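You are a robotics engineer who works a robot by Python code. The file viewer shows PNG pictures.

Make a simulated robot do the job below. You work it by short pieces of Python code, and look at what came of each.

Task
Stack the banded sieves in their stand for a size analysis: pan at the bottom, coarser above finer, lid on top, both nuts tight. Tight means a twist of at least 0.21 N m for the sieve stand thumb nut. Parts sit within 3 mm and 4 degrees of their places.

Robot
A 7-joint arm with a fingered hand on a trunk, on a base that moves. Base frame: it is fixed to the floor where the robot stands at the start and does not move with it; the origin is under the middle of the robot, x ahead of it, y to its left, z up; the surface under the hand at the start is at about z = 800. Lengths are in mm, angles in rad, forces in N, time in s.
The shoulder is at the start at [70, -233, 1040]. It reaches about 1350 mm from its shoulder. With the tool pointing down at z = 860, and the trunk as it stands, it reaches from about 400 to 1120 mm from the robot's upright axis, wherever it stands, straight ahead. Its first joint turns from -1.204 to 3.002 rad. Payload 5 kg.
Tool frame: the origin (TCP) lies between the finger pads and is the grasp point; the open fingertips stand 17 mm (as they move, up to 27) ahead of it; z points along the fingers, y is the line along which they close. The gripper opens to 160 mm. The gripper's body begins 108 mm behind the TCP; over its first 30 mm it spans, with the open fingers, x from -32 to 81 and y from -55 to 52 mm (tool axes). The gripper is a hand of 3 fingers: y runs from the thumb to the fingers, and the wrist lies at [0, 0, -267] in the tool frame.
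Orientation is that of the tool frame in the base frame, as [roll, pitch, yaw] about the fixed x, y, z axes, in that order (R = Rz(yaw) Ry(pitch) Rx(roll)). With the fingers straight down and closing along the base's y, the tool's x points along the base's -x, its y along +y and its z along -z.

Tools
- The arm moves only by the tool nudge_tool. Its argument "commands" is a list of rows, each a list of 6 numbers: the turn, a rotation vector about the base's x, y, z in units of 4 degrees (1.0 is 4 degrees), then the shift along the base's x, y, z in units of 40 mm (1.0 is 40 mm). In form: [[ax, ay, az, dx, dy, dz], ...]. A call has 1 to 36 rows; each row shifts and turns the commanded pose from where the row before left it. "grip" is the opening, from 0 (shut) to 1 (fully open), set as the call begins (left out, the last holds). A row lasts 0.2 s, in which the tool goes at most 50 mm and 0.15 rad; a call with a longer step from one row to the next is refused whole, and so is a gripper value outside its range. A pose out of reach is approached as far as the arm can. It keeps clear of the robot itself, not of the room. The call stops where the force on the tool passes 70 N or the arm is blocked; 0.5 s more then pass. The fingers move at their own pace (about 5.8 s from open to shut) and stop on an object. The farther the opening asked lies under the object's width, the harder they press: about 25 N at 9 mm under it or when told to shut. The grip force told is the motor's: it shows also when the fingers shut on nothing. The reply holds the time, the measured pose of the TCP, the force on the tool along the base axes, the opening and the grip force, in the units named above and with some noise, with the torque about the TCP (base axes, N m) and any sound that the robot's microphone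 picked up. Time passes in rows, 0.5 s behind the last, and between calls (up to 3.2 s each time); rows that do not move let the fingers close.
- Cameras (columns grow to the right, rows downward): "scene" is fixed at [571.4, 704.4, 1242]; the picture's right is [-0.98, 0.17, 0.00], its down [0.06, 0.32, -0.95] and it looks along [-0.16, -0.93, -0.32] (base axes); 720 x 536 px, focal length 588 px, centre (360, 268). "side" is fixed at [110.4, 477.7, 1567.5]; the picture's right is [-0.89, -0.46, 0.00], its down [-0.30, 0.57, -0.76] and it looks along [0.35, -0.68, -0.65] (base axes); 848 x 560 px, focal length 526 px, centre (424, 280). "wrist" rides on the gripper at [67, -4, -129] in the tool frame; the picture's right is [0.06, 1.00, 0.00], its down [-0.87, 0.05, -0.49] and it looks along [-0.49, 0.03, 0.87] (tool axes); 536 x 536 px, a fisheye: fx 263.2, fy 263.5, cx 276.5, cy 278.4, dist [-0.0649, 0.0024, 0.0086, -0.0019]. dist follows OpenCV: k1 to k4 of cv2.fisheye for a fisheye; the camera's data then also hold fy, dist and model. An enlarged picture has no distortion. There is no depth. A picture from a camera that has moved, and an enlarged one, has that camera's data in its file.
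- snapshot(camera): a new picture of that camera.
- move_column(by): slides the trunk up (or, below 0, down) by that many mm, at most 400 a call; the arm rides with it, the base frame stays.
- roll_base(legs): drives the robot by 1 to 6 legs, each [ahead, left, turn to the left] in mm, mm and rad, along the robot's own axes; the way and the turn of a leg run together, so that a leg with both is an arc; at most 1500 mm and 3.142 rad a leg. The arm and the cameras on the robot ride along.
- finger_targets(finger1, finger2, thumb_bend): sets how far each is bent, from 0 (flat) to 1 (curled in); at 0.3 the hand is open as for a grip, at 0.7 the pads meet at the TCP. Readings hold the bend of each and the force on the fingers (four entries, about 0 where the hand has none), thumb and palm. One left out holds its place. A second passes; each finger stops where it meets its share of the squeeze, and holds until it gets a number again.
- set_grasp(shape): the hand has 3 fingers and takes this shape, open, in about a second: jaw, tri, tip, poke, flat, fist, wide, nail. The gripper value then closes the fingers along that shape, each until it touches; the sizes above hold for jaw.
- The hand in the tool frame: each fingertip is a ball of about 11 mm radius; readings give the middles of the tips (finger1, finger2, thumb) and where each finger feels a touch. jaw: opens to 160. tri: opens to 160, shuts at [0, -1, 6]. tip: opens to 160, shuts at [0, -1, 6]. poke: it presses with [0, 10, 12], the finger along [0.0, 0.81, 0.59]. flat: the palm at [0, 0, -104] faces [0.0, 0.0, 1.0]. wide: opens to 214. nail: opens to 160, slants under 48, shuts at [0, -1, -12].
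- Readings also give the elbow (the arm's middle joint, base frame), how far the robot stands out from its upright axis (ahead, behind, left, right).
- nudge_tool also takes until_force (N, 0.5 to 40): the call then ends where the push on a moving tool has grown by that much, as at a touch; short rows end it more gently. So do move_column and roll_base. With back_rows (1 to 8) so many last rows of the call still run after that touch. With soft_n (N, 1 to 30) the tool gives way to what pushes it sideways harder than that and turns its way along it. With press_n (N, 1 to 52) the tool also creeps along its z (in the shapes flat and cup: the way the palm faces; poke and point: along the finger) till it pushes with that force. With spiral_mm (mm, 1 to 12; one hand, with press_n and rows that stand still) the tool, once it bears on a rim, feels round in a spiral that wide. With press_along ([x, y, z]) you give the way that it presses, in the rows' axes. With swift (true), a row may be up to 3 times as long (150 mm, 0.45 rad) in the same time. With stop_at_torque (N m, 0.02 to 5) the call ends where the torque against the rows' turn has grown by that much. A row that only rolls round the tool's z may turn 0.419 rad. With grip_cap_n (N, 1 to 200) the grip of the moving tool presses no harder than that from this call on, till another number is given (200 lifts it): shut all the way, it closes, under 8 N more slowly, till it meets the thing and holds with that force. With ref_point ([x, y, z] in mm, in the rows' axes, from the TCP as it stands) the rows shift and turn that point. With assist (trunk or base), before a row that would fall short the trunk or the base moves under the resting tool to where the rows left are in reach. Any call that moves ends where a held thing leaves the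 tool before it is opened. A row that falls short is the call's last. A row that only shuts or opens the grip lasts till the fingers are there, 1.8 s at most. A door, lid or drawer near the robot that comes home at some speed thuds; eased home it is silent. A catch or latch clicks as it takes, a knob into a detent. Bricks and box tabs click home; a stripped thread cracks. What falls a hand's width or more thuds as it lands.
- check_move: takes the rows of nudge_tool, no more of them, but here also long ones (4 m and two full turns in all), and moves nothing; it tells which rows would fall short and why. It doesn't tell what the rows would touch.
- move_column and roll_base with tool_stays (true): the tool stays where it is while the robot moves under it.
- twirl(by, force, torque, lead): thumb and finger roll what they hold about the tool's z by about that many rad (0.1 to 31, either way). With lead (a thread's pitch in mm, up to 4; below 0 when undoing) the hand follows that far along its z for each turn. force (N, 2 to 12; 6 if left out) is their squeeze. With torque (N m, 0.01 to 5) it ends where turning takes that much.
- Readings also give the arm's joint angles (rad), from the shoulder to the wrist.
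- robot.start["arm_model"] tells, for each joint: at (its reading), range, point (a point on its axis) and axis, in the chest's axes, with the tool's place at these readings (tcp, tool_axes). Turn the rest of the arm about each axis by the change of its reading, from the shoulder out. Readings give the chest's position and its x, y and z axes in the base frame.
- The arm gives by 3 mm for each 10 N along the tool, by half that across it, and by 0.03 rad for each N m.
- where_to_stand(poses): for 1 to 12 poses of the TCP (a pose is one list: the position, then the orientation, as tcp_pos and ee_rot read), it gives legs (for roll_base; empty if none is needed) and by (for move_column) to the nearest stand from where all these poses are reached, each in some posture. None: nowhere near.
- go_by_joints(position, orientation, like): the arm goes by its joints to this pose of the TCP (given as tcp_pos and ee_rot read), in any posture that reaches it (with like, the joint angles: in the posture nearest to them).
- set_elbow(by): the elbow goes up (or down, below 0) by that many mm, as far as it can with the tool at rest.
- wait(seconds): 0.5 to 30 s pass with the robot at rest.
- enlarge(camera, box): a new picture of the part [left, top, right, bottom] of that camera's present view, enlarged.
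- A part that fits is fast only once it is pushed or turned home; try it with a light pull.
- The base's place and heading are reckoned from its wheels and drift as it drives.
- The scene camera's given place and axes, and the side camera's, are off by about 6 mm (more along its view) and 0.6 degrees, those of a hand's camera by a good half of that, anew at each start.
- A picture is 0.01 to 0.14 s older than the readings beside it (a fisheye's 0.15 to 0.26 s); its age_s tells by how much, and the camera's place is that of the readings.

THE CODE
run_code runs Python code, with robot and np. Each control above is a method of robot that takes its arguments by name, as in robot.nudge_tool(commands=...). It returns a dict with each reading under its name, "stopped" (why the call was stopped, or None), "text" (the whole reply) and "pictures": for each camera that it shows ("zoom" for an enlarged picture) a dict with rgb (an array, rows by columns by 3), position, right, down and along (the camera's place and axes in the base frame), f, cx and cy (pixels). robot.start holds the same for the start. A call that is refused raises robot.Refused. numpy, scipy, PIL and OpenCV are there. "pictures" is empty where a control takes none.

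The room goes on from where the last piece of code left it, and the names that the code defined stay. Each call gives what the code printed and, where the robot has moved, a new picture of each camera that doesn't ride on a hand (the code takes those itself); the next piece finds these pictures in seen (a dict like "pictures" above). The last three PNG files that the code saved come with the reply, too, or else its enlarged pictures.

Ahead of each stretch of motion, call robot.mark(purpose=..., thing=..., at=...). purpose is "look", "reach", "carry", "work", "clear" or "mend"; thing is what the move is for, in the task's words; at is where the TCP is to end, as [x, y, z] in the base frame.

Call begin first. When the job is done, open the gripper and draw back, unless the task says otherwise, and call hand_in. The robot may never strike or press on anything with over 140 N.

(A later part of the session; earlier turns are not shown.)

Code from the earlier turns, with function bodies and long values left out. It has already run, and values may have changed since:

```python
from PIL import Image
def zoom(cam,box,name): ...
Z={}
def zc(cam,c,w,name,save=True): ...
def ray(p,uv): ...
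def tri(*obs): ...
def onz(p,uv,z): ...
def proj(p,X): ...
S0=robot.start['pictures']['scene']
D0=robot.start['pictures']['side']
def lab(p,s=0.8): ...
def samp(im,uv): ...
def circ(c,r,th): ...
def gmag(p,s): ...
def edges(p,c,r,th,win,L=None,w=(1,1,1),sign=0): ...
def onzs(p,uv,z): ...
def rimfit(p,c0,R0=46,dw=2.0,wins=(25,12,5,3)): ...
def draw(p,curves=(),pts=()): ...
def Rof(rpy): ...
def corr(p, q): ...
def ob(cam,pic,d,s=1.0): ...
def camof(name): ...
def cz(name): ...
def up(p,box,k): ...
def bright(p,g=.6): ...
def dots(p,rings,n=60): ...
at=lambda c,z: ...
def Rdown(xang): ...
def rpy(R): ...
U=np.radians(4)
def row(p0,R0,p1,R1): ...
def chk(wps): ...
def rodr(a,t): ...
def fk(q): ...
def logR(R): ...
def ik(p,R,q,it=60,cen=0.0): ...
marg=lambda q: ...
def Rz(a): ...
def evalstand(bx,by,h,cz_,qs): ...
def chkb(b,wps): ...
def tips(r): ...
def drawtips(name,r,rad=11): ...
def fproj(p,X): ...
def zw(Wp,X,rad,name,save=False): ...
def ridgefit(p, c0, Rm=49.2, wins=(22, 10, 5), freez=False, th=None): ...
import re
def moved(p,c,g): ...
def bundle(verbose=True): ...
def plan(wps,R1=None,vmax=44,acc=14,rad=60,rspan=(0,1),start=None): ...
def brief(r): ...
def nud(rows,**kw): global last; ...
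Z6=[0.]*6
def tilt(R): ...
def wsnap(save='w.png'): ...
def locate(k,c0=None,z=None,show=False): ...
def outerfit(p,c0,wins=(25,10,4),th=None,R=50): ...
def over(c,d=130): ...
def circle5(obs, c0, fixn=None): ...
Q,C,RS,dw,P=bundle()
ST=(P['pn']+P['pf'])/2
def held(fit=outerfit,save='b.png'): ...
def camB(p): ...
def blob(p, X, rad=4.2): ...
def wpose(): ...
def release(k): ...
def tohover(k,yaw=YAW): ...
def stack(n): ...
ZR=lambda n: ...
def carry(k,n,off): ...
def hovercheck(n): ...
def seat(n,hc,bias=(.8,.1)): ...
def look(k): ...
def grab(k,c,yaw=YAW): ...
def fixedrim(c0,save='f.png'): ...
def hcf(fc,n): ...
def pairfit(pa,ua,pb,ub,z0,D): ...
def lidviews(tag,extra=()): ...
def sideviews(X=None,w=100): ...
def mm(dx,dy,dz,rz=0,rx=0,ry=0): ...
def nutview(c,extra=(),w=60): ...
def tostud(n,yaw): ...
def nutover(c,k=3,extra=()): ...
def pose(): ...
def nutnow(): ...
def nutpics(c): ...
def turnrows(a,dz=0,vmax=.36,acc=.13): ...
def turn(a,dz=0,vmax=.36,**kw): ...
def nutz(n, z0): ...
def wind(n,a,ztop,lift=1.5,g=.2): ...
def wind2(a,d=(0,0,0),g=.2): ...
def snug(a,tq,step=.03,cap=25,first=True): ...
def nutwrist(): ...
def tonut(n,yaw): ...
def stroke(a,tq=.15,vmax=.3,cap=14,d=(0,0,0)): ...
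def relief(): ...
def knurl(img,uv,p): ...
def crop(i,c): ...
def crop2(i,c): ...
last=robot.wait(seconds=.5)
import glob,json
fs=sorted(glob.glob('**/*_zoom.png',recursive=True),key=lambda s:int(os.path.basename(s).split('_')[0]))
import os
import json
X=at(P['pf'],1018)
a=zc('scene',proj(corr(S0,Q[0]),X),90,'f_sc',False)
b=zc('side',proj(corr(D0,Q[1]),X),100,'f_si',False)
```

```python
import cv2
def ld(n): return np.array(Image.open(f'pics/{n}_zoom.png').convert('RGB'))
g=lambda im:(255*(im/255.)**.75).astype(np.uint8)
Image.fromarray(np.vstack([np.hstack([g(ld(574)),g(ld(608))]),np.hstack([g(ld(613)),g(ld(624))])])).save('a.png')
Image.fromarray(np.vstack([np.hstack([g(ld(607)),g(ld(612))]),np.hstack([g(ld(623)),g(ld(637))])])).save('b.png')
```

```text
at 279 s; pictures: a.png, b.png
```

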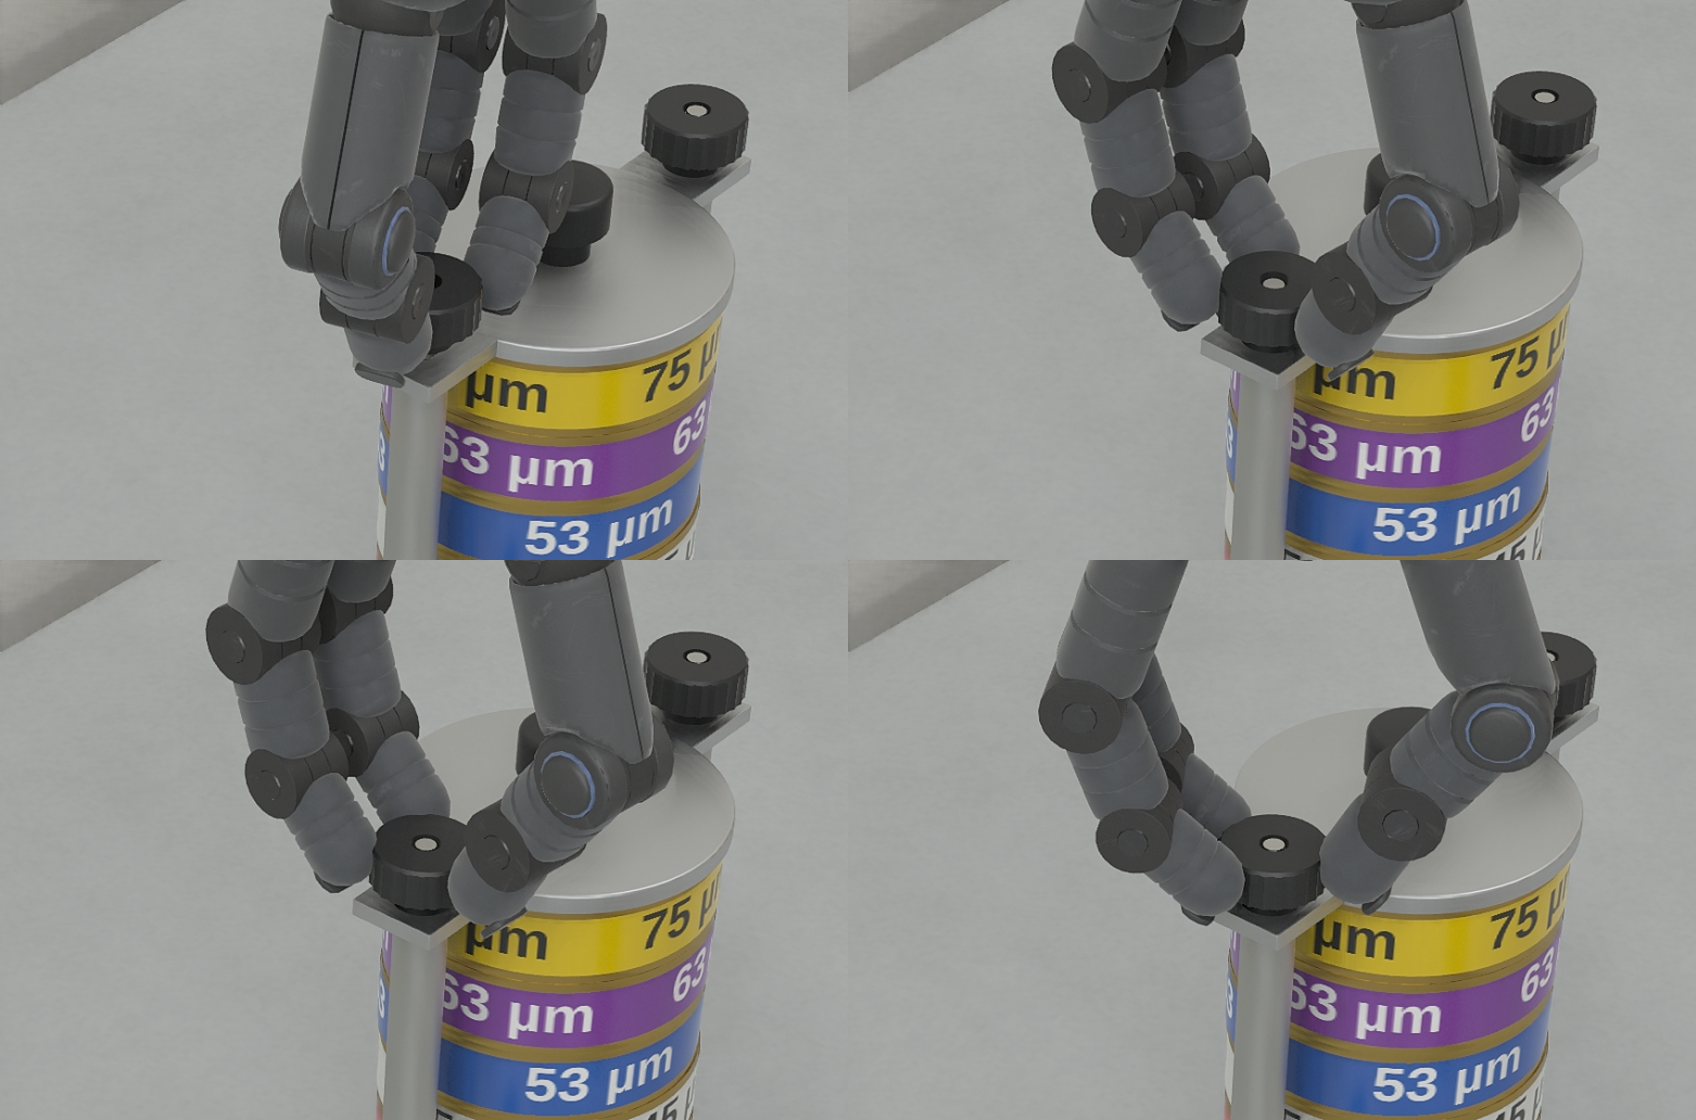

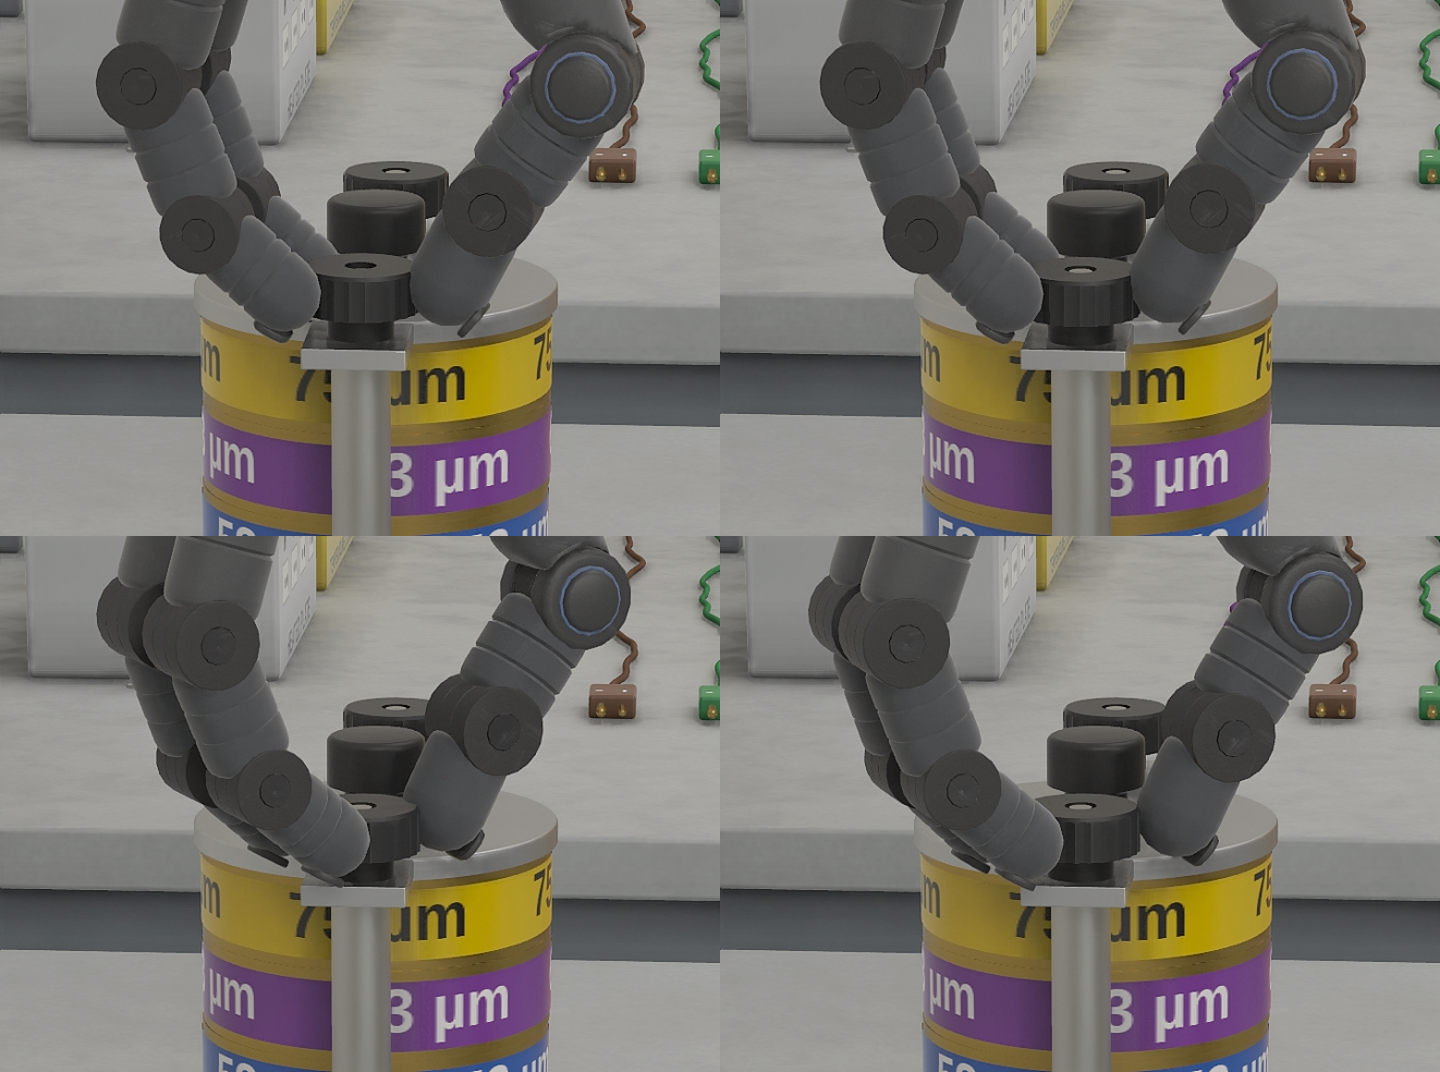

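```python
def sh(n0,n1,box):
    l,t,r,b=box
    A=cv2.GaussianBlur(cv2.cvtColor(ld(n0),cv2.COLOR_RGB2GRAY).astype(np.float32),(0,0),1.)
    B=cv2.GaussianBlur(cv2.cvtColor(ld(n1),cv2.COLOR_RGB2GRAY).astype(np.float32),(0,0),1.)
    M=np.array([[1,0,l],[0,1,t]],np.float32)
    try:
        cc,M=cv2.findTransformECC(A[t:b,l:r].copy(),B,M,cv2.MOTION_TRANSLATION,(3,200,1e-7),None,1)
        return round(float(M[0,2]-l),2),round(float(M[1,2]-t),2),round(cc,3)
    except Exception as e: return None
print('side (0.3 mm/px)')
for nm,bx in dict(far_ear=(735,143,760,175),far_nut=(720,68,756,125),lid_right=(690,280,742,320),near_ear=(405,362,450,392),t63=(505,435,600,480)).items():
    print(nm,[sh(608,n,bx) for n in (613,624)])
print('scene (0.28 mm/px)')
for nm,bx in dict(far_nut=(360,155,420,182),knob=(322,185,385,215),lid_right=(520,285,565,340),near_ear=(350,345,410,375),t75=(410,365,470,405),t63=(425,445,515,505),fixed=(585,140,640,190)).items():
    print(nm,[sh(607,n,bx) for n in (612,623,637)])
```

```text
side (0.3 mm/px)
far_ear [(-0.02, 0.37, 0.999), (-0.01, 0.34, 0.999)]
far_nut [(-0.07, 0.3, 1.0), (-0.09, 0.29, 1.0)]
lid_right [(-0.1, 0.26, 0.998), (-0.08, 0.33, 0.997)]
near_ear [(-0.12, 0.34, 0.999), (-0.36, 0.58, 0.997)]
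t63 [(-0.06, -0.02, 1.0), (-0.07, 0.08, 1.0)]
scene (0.28 mm/px)
far_nut [(0.03, 0.3, 0.997), (0.01, 0.31, 0.997), (0.01, 0.28, 0.997)]
knob [(0.02, 0.4, 1.0), (-0.01, 0.58, 0.999), (-0.02, 0.56, 0.999)]
lid_right [(0.01, 0.15, 0.999), (-0.01, 0.36, 0.999), (-0.0, 0.36, 0.998)]
near_ear [(-0.03, 0.41, 0.997), (0.21, 0.78, 0.993), (0.12, 0.72, 0.995)]
t75 [(-0.05, 0.16, 1.0), (-0.08, 0.4, 0.995), (-0.09, 0.35, 0.997)]
t63 [(-0.02, -0.01, 1.0), (-0.02, 0.07, 1.0), (-0.01, 0.07, 0.999)]
fixed [(-0.09, -0.05, 0.996), (0.24, 0.12, 0.804), (0.14, 0.1, 0.808)]
at 279 s; pictures: none, as the robot has not moved
```

```python
import glob
def warp_to(n,ref):
    j=json.load(open(f'pics/{n}_zoom.json'));k=json.load(open(f'pics/{ref}_zoom.json'))
    s=k['f']/j['f'];M=np.array([[s,0,k['cx']-s*j['cx']],[0,s,k['cy']-s*j['cy']]])
    im=ld(n);H,W=ld(ref).shape[:2]
    return cv2.warpAffine(im,M,(W,H),flags=cv2.INTER_CUBIC),j
def sh2(A,B,box):
    l,t,r,b=box
    A=cv2.GaussianBlur(cv2.cvtColor(A,cv2.COLOR_RGB2GRAY).astype(np.float32),(0,0),1.);B=cv2.GaussianBlur(cv2.cvtColor(B,cv2.COLOR_RGB2GRAY).astype(np.float32),(0,0),1.)
    M=np.array([[1,0,l],[0,1,t]],np.float32)
    try:
        cc,M=cv2.findTransformECC(A[t:b,l:r].copy(),B,M,cv2.MOTION_TRANSLATION,(3,200,1e-7),None,1)
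        return f"{M[0,2]-l:5.2f},{M[1,2]-t:5.2f}" if cc>.985 else '     -     '
    except Exception as e: return '     -     '
ns=sorted(int(os.path.basename(f)[:3]) for f in glob.glob('pics/*_zoom.json'))
for ref,x0,B in ((608,110.4,dict(far_ear=(735,143,760,175),far_nut=(720,68,756,125),far_stud=(680,86,715,110),lid_right=(690,280,742,320),near_ear=(405,362,450,392),t75=(635,335,715,390),t63=(505,435,600,480))),(607,571.4,dict(far_nut=(360,155,420,182),knob=(322,185,385,215),lid_right=(520,285,565,340),near_ear=(350,345,410,375),t75=(410,365,470,405),t63=(425,445,515,505)))):
    A=ld(ref);print(list(B))
    for n in ns:
        if n<500: continue
        j=json.load(open(f'pics/{n}_zoom.json'))
        if abs(j['position'][0]-x0)>.5: continue
        Bi,j=warp_to(n,ref)
        print(n,j['f'],j['cx'],j['cy'],' | '.join(sh2(A,Bi,b) for b in B.values()))
```

```text
['far_ear', 'far_nut', 'far_stud', 'lid_right', 'near_ear', 't75', 't63']
501 3425.5 -149.0 892.1      -      |      -      |      -      |      -      |      -      |      -      |      -     
505 3425.5 -149.0 892.1      -      |      -      |      -      |      -      |      -      |      -      |      -     
508 3431.5 -150.0 889.9      -      |      -      |      -      |      -      |      -      |      -      |      -     
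513 3425.5 -149.0 885.6      -      |      -      |      -      |      -      |      -      |      -      |      -     
518 3425.5 -149.0 885.6      -      |      -      |      -      |      -      |      -      |      -      |      -     
523 3425.5 -149.0 885.6      -      |      -      |      -      |      -      |      -      |      -      |      -     
528 3425.5 -149.0 879.1      -      |      -      | -0.14,-0.02 |      -      |      -      |      -      |      -     
549 3431.5 1813.4 -349.5      -      |      -      |      -      |      -      |      -      |      -      |      -     
561 3425.5 1804.5 -358.1      -      |      -      |      -      |      -      |      -      |      -      |      -     
569 3425.5 104.9 761.9 -0.10,-0.01 |  0.16,-0.07 |  0.09, 0.06 |  0.10,-0.09 |      -      |  0.05,-0.11 |  0.03,-0.07
574 3425.5 124.5 709.8 -0.03,-0.08 |  0.01,-0.10 |  0.01, 0.03 | -0.01,-0.17 |      -      | -0.01,-0.12 | -0.01,-0.11
579 3425.5 124.5 703.3 -0.05,-0.16 |  0.01,-0.05 | -0.05,-0.12 | -0.08,-0.25 | -0.30, 0.03 |  0.01,-0.08 |  0.02,-0.15
589 3425.5 124.5 703.3 -0.06,-0.08 |  0.02,-0.03 | -0.04,-0.10 | -0.07,-0.04 |      -      | -0.00,-0.05 |  0.01,-0.16
593 3425.5 124.5 703.3 -0.03,-0.11 |  0.01,-0.05 | -0.07,-0.11 | -0.09,-0.11 | -0.25, 0.01 | -0.01,-0.05 |  0.01,-0.15
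600 3431.5 123.9 700.7 -0.23,-0.09 | -0.29, 0.04 | -0.35, 0.09 | -0.32,-0.09 | -0.16, 0.12 | -0.25, 0.04 | -0.23, 0.02
608 3425.5 124.5 696.7  0.00, 0.00 |  0.00, 0.00 |  0.00, 0.00 |  0.00, 0.00 |  0.00, 0.00 |  0.00, 0.00 |  0.00, 0.00
613 3425.5 124.5 696.7 -0.02, 0.37 | -0.07, 0.30 |  0.02, 0.04 | -0.10, 0.26 | -0.12, 0.34 | -0.07, 0.10 | -0.06,-0.02
624 3425.5 124.5 696.7 -0.01, 0.34 | -0.09, 0.29 |      -      | -0.08, 0.33 | -0.36, 0.58 | -0.10, 0.24 | -0.07, 0.08
638 3431.5 123.9 694.2 -0.26, 0.31 | -0.34, 0.31 |      -      | -0.34, 0.36 | -0.48, 0.62 | -0.35, 0.30 | -0.23, 0.12
656 4460.9 -313.8 1034.7 -0.39, 0.75 | -0.14, 0.55 | -0.02, 0.29 | -0.14, 0.40 |      -      |      -      |      -     
658 2859.6 54.4 712.2 -0.40,-0.10 | -0.60, 0.20 | -0.40,-0.24 | -0.67, 0.35 | -0.58, 0.33 | -0.53, 0.02 | -0.38,-0.20
['far_nut', 'knob', 'lid_right', 'near_ear', 't75', 't63']
500 3844.9 392.7 771.3      -      |      -      |      -      |      -      |  0.18,-0.00 |      -     
504 3844.9 392.7 771.3      -      |      -      |  0.23,-0.15 |      -      |  0.17,-0.00 |      -     
507 3844.9 392.7 764.8      -      |      -      |      -      |      -      |  0.16,-0.03 |      -     
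512 3844.9 392.7 764.8      -      |      -      |      -      |      -      |  0.16,-0.00 |      -     
517 3844.9 392.7 764.8      -      |      -      |  0.25,-0.09 |      -      |  0.17,-0.00 |      -     
522 3844.9 392.7 758.2      -      |      -      |      -      |      -      |  0.17, 0.05 |      -     
527 3844.9 392.7 758.2      -      |      -      |      -      |      -      |  0.01, 0.14 |      -     
548 3844.9 1896.1 -1078.5      -      |      -      |      -      |      -      |      -      |      -     
560 3844.9 1883.0 -1085.1      -      |      -      |      -      |      -      |      -      |      -     
568 3844.9 418.8 751.7      -      |      -      |  0.12,-0.00 |      -      |  0.07, 0.09 |      -     
573 3844.9 431.9 679.8      -      |      -      |  0.00, 0.09 |      -      | -0.01, 0.10 |  0.01, 0.05
578 3844.9 431.9 673.3  0.00,-0.02 |  0.02,-0.06 | -0.02,-0.02 | -0.16,-0.19 |  0.01,-0.04 |  0.00,-0.05
588 3844.9 431.9 673.3      -      |      -      |  0.00, 0.01 |      -      |  0.01, 0.01 |  0.02,-0.06
592 3844.9 431.9 666.7 -0.02, 0.07 | -0.03, 0.06 |  0.01, 0.04 | -0.12, 0.00 | -0.02, 0.02 | -0.01, 0.04
599 3844.9 431.9 666.7 -0.02, 0.07 | -0.01, 0.04 | -0.00, 0.06 | -0.11, 0.03 | -0.01, 0.01 | -0.01, 0.04
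607 3844.9 431.9 660.2  0.00, 0.00 |  0.00, 0.00 |  0.00, 0.00 |  0.00, 0.00 |  0.00, 0.00 |  0.00, 0.00
612 3844.9 431.9 660.2  0.03, 0.30 |  0.02, 0.40 |  0.01, 0.15 | -0.03, 0.41 | -0.05, 0.16 | -0.02,-0.01
623 3844.9 431.9 660.2  0.01, 0.31 | -0.01, 0.58 | -0.01, 0.36 |  0.21, 0.78 | -0.08, 0.40 | -0.02, 0.07
637 3844.9 431.9 660.2  0.01, 0.28 | -0.02, 0.56 | -0.00, 0.36 |  0.12, 0.72 | -0.09, 0.35 | -0.01, 0.07
655 4705.7 400.0 840.0  0.13, 0.39 |  0.08, 0.68 |  0.21, 0.45 | -0.04, 0.90 |  0.07, 0.45 |      -     
657 3250.4 404.2 652.0  0.02, 0.27 | -0.08, 0.52 |  0.06, 0.26 |  0.05, 0.65 | -0.13, 0.28 |  0.01, 0.02
at 279 s; pictures: none, as the robot has not moved
```

```python
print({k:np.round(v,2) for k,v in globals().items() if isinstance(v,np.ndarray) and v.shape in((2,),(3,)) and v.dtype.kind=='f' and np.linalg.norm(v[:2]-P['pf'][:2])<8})
p0,R0=pose();R1=Rdown(98)
tg=at(P['pf'],1026)-R1@[0,2.8,0]
rows=plan([at(p0,1066),at(tg,1066),at(tg,1044)],R1,vmax=30,acc=10,rad=16,rspan=(.15,.85))
print(len(rows),tg);print(robot.check_move(commands=rows+[mm(0,0,-18)]+[[0,0,-.5/U,0,0,0]])['text'])
c=lambda n:cv2.resize(g(g(ld(n)))[55:185,630:770],None,fx=5,fy=5,interpolation=cv2.INTER_CUBIC)
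Image.fromarray(np.hstack([c(608),c(613)])).save('a.png')
```

```text
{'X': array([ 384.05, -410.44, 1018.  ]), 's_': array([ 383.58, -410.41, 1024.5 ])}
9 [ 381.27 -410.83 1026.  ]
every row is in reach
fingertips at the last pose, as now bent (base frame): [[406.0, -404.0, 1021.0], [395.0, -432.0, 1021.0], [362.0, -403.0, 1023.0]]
at 279 s; pictures: scene, side, a.png
```

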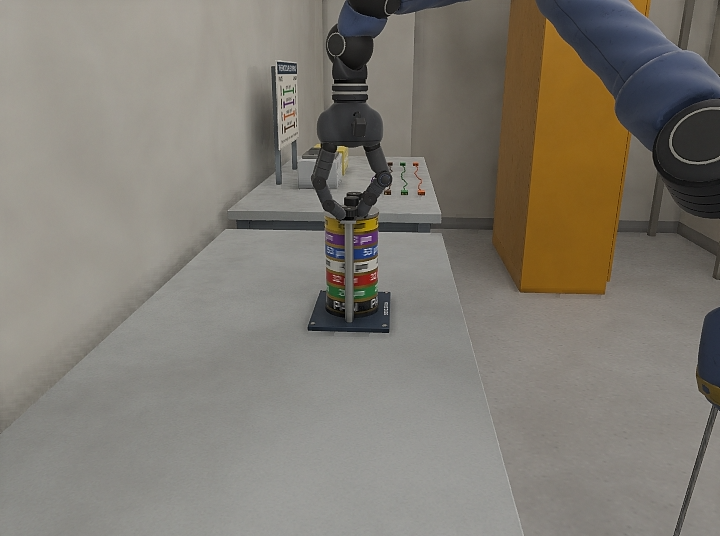

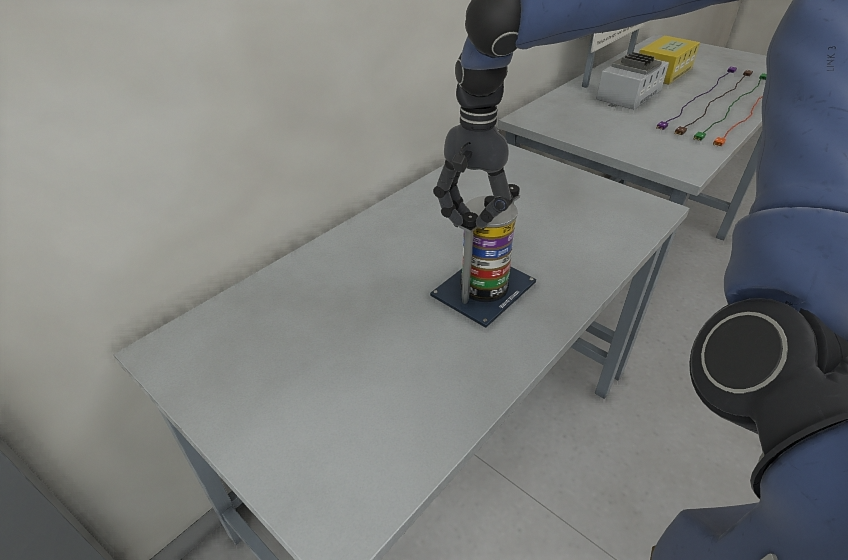

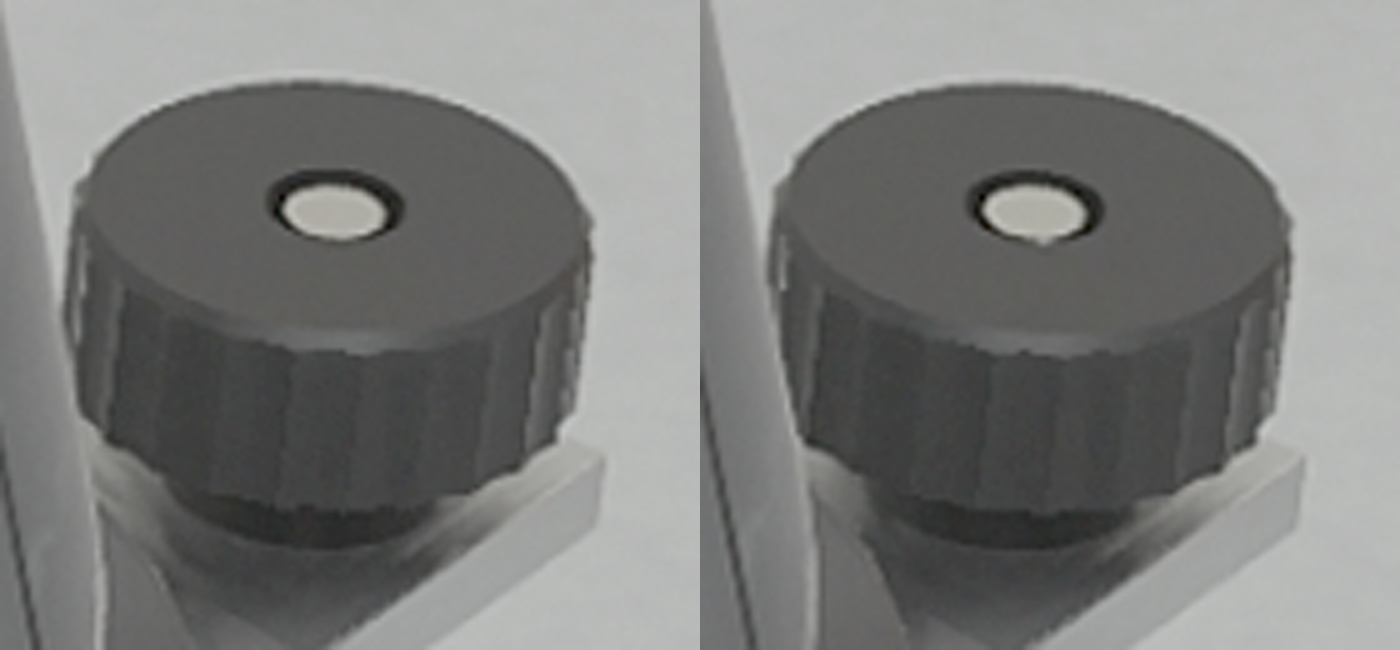

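```python
robot.mark(purpose='clear',thing='near sieve stand thumb nut',at=[float(x) for x in at(p0,1066)])
nud([Z6],grip=.28)
p0,R0=pose()
tg=at([383.8,-410.4],1026)-R1@[0,2.8,0]
robot.mark(purpose='reach',thing='far sieve stand thumb nut',at=[float(x) for x in tg])
if last['finger_gap']>38:
    nud(plan([at(p0,1068),at(tg,1068),tg],R1,vmax=24,acc=6,rad=16,rspan=(.2,.75)))
    sideviews(at(P['pf'],1020),100)
    Image.fromarray(nutwrist()).save('b.png')
```

```text
t: 280.5|tcp_pos: [411.6, -280.6, 1022.8]|ee_rot: [-3.136, -0.009, 1.547]|force: [-0.2, -0.1, 0.6]|mean force: [-0.45, 0.75, 0.27]|torque: [-0.01, -0.01, -0.02]|finger_gap: 44.1|gripper_force: 0.1|finger forces: [0.1, 0.0, 0.1, 0.0, 0.1, 0.0]|fingertips: [[15.1, 32.0, 5.7], [-14.5, 33.3, 6.5], [0.4, -33.8, 5.0]]|joint angles: [0.586, 2.328, -0.651, 2.152, -1.271, 0.55, 2.365]|joints allow a turn about the tool's z of: [0.524, -5.411]
t: 283.9|tcp_pos: [381.5, -411.1, 1027.0]|ee_rot: [3.135, 0.006, 1.711]|force: [0.3, 0.3, -0.4]|torque: [-0.04, -0.01, -0.01]|finger_gap: 44.1|gripper_force: 0.1|finger forces: [0.0, 0.1, 0.0, 0.0, 0.0, 0.1]|fingertips: [[15.0, 32.9, 6.0], [-14.5, 33.3, 6.5], [0.4, -33.8, 5.0]]|joint angles: [0.679, 2.435, -0.894, 2.03, -1.25, 0.546, 1.911]|joints allow a turn about the tool's z of: [1.047, -4.887]
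at 284 s; pictures: scene, side, a.png, b.png
```

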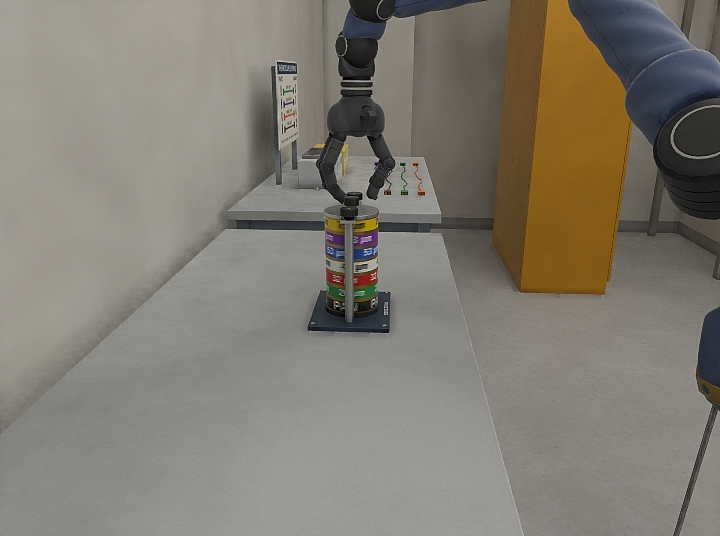

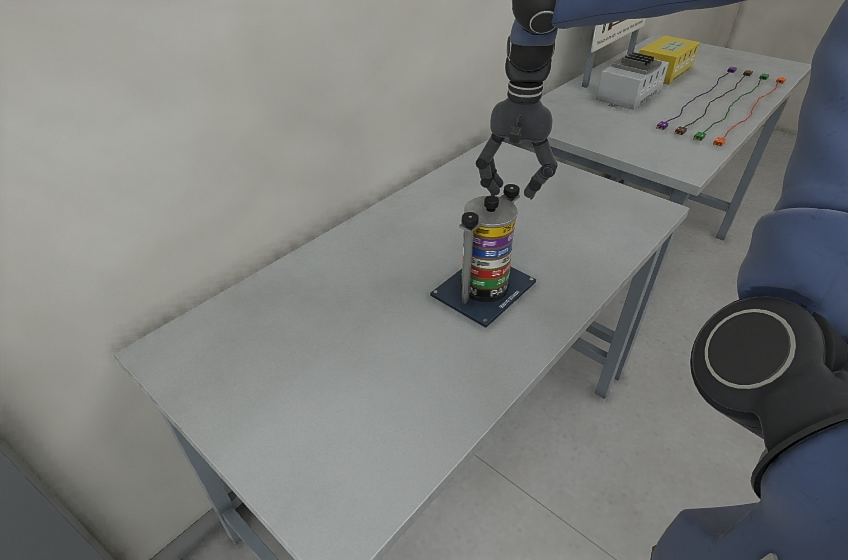

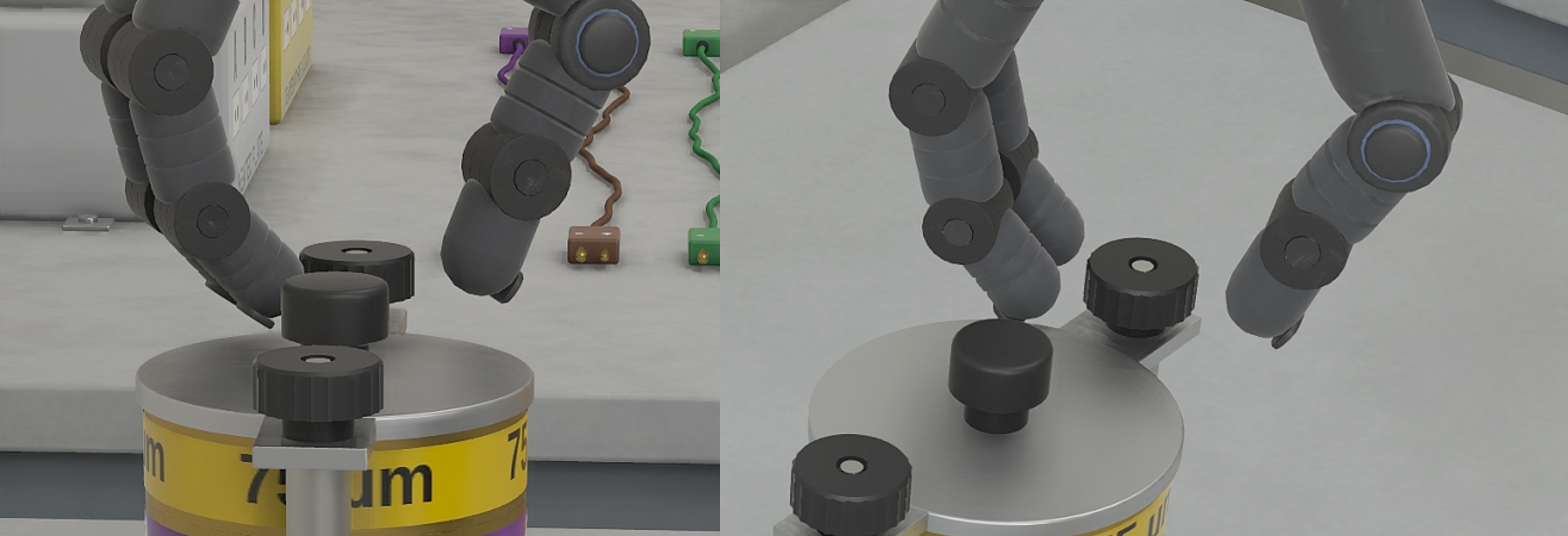

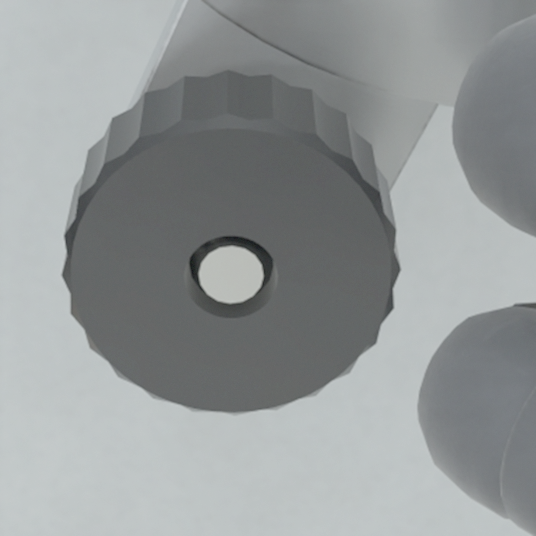

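```python
j=json.load(open('pics/653_zoom.json'));print({k:j[k] for k in j if k!='rgb'});print({k:v for k,v in Z['n_w'].items() if k!='rgb'})
Image.fromarray(np.hstack([g(g(ld(653))),g(g(Z['n_w']['rgb']))])).save('b.png')
```

```text
{'position': [407.5, -213.6, 1154.0], 'right': [0.9989, 0.0478, -0.0033], 'down': [0.0434, -0.8738, 0.4843], 'along': [0.0204, -0.4839, -0.8749], 'f': 1631.6, 'cx': 245.1, 'cy': 341.6, 'age_s': 0.189}
{'position': array([ 365.6, -345.1, 1156.1]), 'right': array([0.98, 0.2 , 0.  ]), 'down': array([ 0.17, -0.85,  0.5 ]), 'along': array([ 0.1 , -0.49, -0.87]), 'f': 1613.5, 'cx': 248.3, 'cy': 340.7, 'age_s': 0.191}
at 284 s; pictures: b.png
```

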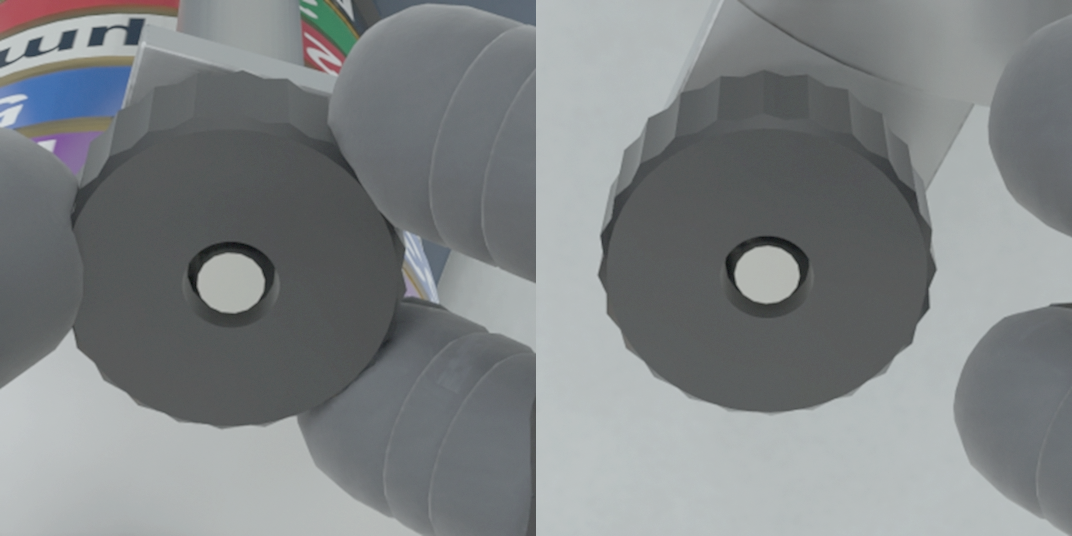

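```python
pre=Z['a_si']['rgb'].copy()
p0,R0=pose()
robot.mark(purpose='work',thing='far sieve stand thumb nut',at=[float(x) for x in p0+[0,-.6,-2.2]])
nud([mm(0,-.6,-2.2),Z6,Z6],grip=0.0,grip_cap_n=25)
if last['gripper_force']<15: nud([Z6],grip=0.0)
snug(.4,.3,step=.04,first=False);print(last['text'].splitlines()[-1], [l for l in last['text'].splitlines() if 'sound' in l or 'heard' in l])
sideviews(at(P['pf'],1020),100)
Image.fromarray(nutwrist()).save('b.png')
```

```text
t: 285.0|tcp_pos: [382.1, -410.9, 1024.5]|ee_rot: [3.134, 0.006, 1.711]|force: [1.7, -0.2, 0.1]|mean force: [-0.21, -0.1, 0.07]|torque: [-0.03, -0.01, 0.0]|finger_gap: 21.6|gripper_force: 13.3|finger forces: [0.9, 1.0, 0.1, 0.0, 1.1, 0.1]|fingertips: [[14.9, 21.6, 7.1], [-14.6, 22.4, 7.3], [0.3, -25.2, 5.8]]|touch: [[7.9, 15.1, 6.8], [-9.0, 15.6, 6.5], [-1.9, -14.5, 6.3]]|joint angles: [0.681, 2.433, -0.895, 2.033, -1.248, 0.543, 1.915]|joints allow a turn about the tool's z of: [1.047, -4.887]
t: 285.7|tcp_pos: [380.9, -410.1, 1024.3]|ee_rot: [3.136, 0.006, 1.709]|force: [-2.8, 1.7, 0.1]|mean force: [-2.19, 0.67, 0.11]|torque: [-0.04, -0.03, -0.08]|finger_gap: 22.4|gripper_force: 25.6|finger forces: [7.9, 10.1, 0.0, 0.1, 20.5, 0.0]|fingertips: [[15.4, 19.6, 4.9], [-15.2, 22.6, 6.1], [-0.7, -21.1, 3.8]]|touch: [[8.5, 15.1, 4.7], [-10.1, 16.5, 6.0], [-1.8, -12.6, 3.7]]|joint angles: [0.682, 2.433, -0.897, 2.035, -1.248, 0.541, 1.916]|joints allow a turn about the tool's z of: [1.047, -4.887]
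t: 287.3|tcp_pos: [380.8, -409.1, 1024.4]|ee_rot: [3.136, -0.001, 1.59]|force: [0.0, 0.4, 0.0]|torque: [0.0, -0.04, 0.28]|finger_gap: 22.2|gripper_force: 24.8|finger forces: [12.7, 11.6, 0.0, 0.0, 21.5, 0.0]|fingertips: [[15.0, 18.9, 5.1], [-15.2, 22.6, 6.1], [0.9, -20.9, 4.5]]|touch: [[8.5, 13.8, 5.3], [-11.5, 15.1, 6.2], [-0.9, -13.1, 4.0]]|joint angles: [0.691, 2.426, -0.895, 2.033, -1.262, 0.541, 2.032]|joints allow a turn about the tool's z of: [0.873, -5.061]|stopped in row 4: the torque grew by the amount asked; the commanded pose is now the measured one
stopped in row 4: the torque grew by the amount asked; the commanded pose is now the measured one []
at 287 s; pictures: scene, side, a.png, b.png
```

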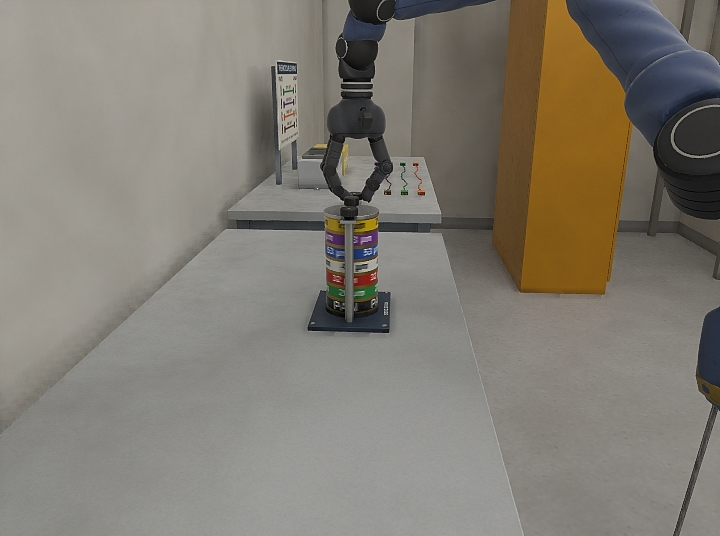

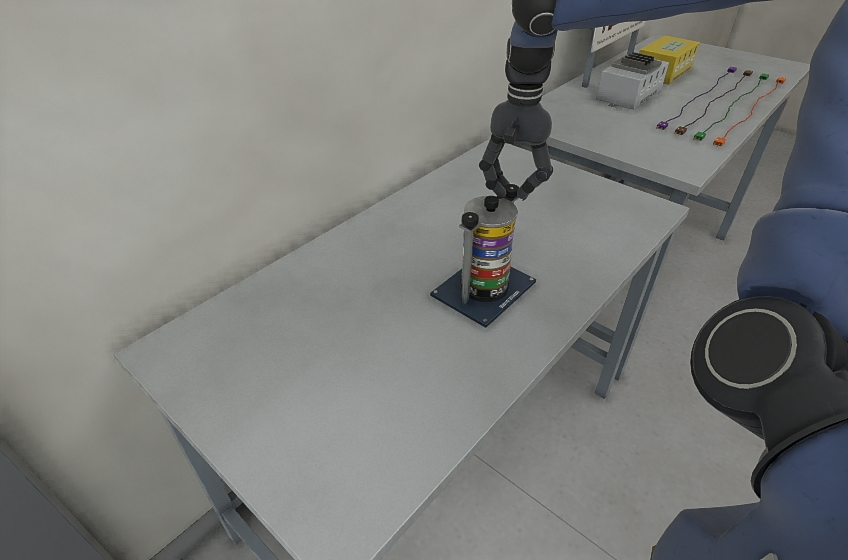

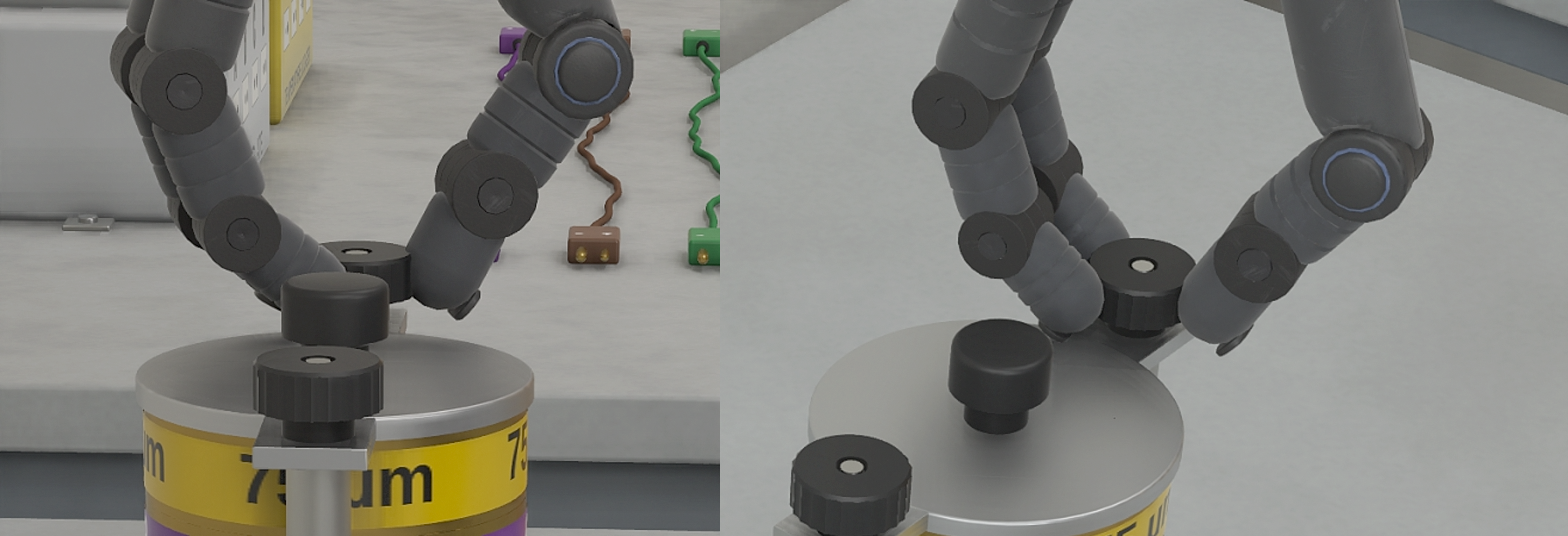

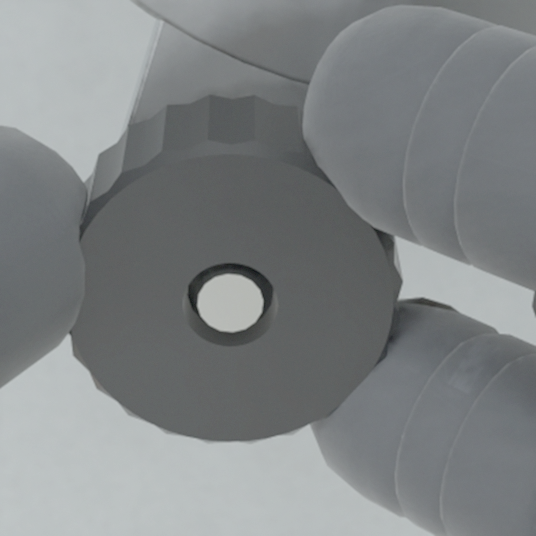

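```python
p0,R0=pose();tg=np.array([p0[0]-20,p0[1]+10,1165.])
robot.mark(purpose='clear',thing='far sieve stand thumb nut',at=[float(x) for x in tg])
print(robot.check_move(commands=plan([at(p0,1090),tg],None,vmax=30,acc=8,rad=30))['text'])
nud([Z6],grip=.28)
p0,R0=pose()
nud(plan([at(p0,1090),tg],None,vmax=30,acc=8,rad=30),grip=1.0)
print(last['text'])
X=at(ST,925)
a=zc('scene',proj(corr(S0,Q[0]),X),220,'f_sc',False);b=zc('side',proj(corr(D0,Q[1]),X),250,'f_si',False)
Image.fromarray(np.hstack([bright(a,.75)['rgb'],bright(b,.75)['rgb'][:536]])).save('b.png')
sideviews(at(ST,1005),100)
```

```text
every row is in reach
fingertips at the last pose, as now bent (base frame): [[380.0, -385.0, 1159.0], [383.0, -415.0, 1159.0], [340.0, -400.0, 1160.0]]
t: 288.6|tcp_pos: [380.6, -409.2, 1024.5]|ee_rot: [3.137, -0.003, 1.582]|force: [-0.7, -0.7, 0.9]|mean force: [-0.06, 0.25, 0.58]|torque: [0.0, 0.0, 0.0]|finger_gap: 45.2|gripper_force: 0.0|finger forces: [0.7, 0.0, 0.0, 0.1, 0.1, 0.0]|fingertips: [[14.6, 34.5, 6.0], [-14.5, 33.5, 6.0], [-0.5, -34.5, 5.0]]|touch: [[18.0, 33.1, 18.4], -, -]|joint angles: [0.693, 2.426, -0.895, 2.032, -1.262, 0.543, 2.039]|joints allow a turn about the tool's z of: [0.873, -5.061]
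t: 290.8|tcp_pos: [361.1, -400.1, 1164.2]|ee_rot: [3.136, 0.0, 1.583]|force: [0.0, -0.4, -0.1]|torque: [-0.01, 0.01, -0.02]|finger_gap: 158.9|gripper_force: 0.0|finger forces: [0.0, 0.0, 0.1, 0.0, 0.1, 0.1]|fingertips: [[14.8, 90.0, 5.9], [-14.9, 90.2, 5.7], [0.4, -92.7, 4.8]]|joint angles: [0.609, 2.567, -0.721, 1.941, -1.393, 0.756, 1.915]|joints allow a turn about the tool's z of: [1.047, -4.887]
t: 290.8
tcp_pos: [361.1, -400.1, 1164.2]
ee_rot: [3.136, 0.0, 1.583]
force: [0.0, -0.4, -0.1]
torque: [-0.01, 0.01, -0.02]
finger_gap: 158.9
gripper_force: 0.0
shape: jaw
bend: [0.3, 0.3, 0.26]
finger forces: [0.0, 0.0, 0.1, 0.0, 0.1, 0.1]
fingertips: [[14.8, 90.0, 5.9], [-14.9, 90.2, 5.7], [0.4, -92.7, 4.8]]
joint angles: [0.609, 2.567, -0.721, 1.941, -1.393, 0.756, 1.915]
elbow: [-86.7, -403.1, 1528.6]
joints allow a turn about the tool's z of: [1.047, -4.887]
trunk travel left (down, up): [-529.0, 411.0]
robot x, y, heading: [-242.2, 161.2, 0.556]
stands out: [313.0, 280.0, 280.0, 870.0]
chest position: [-236.6, 155.8, 1138.6]
chest axes: [[0.8473, 0.5312, 0.0001], [-0.5312, 0.8472, 0.0055], [0.0029, -0.0047, 1.0]]
at 291 s; pictures: scene, side, b.png, a.png
```

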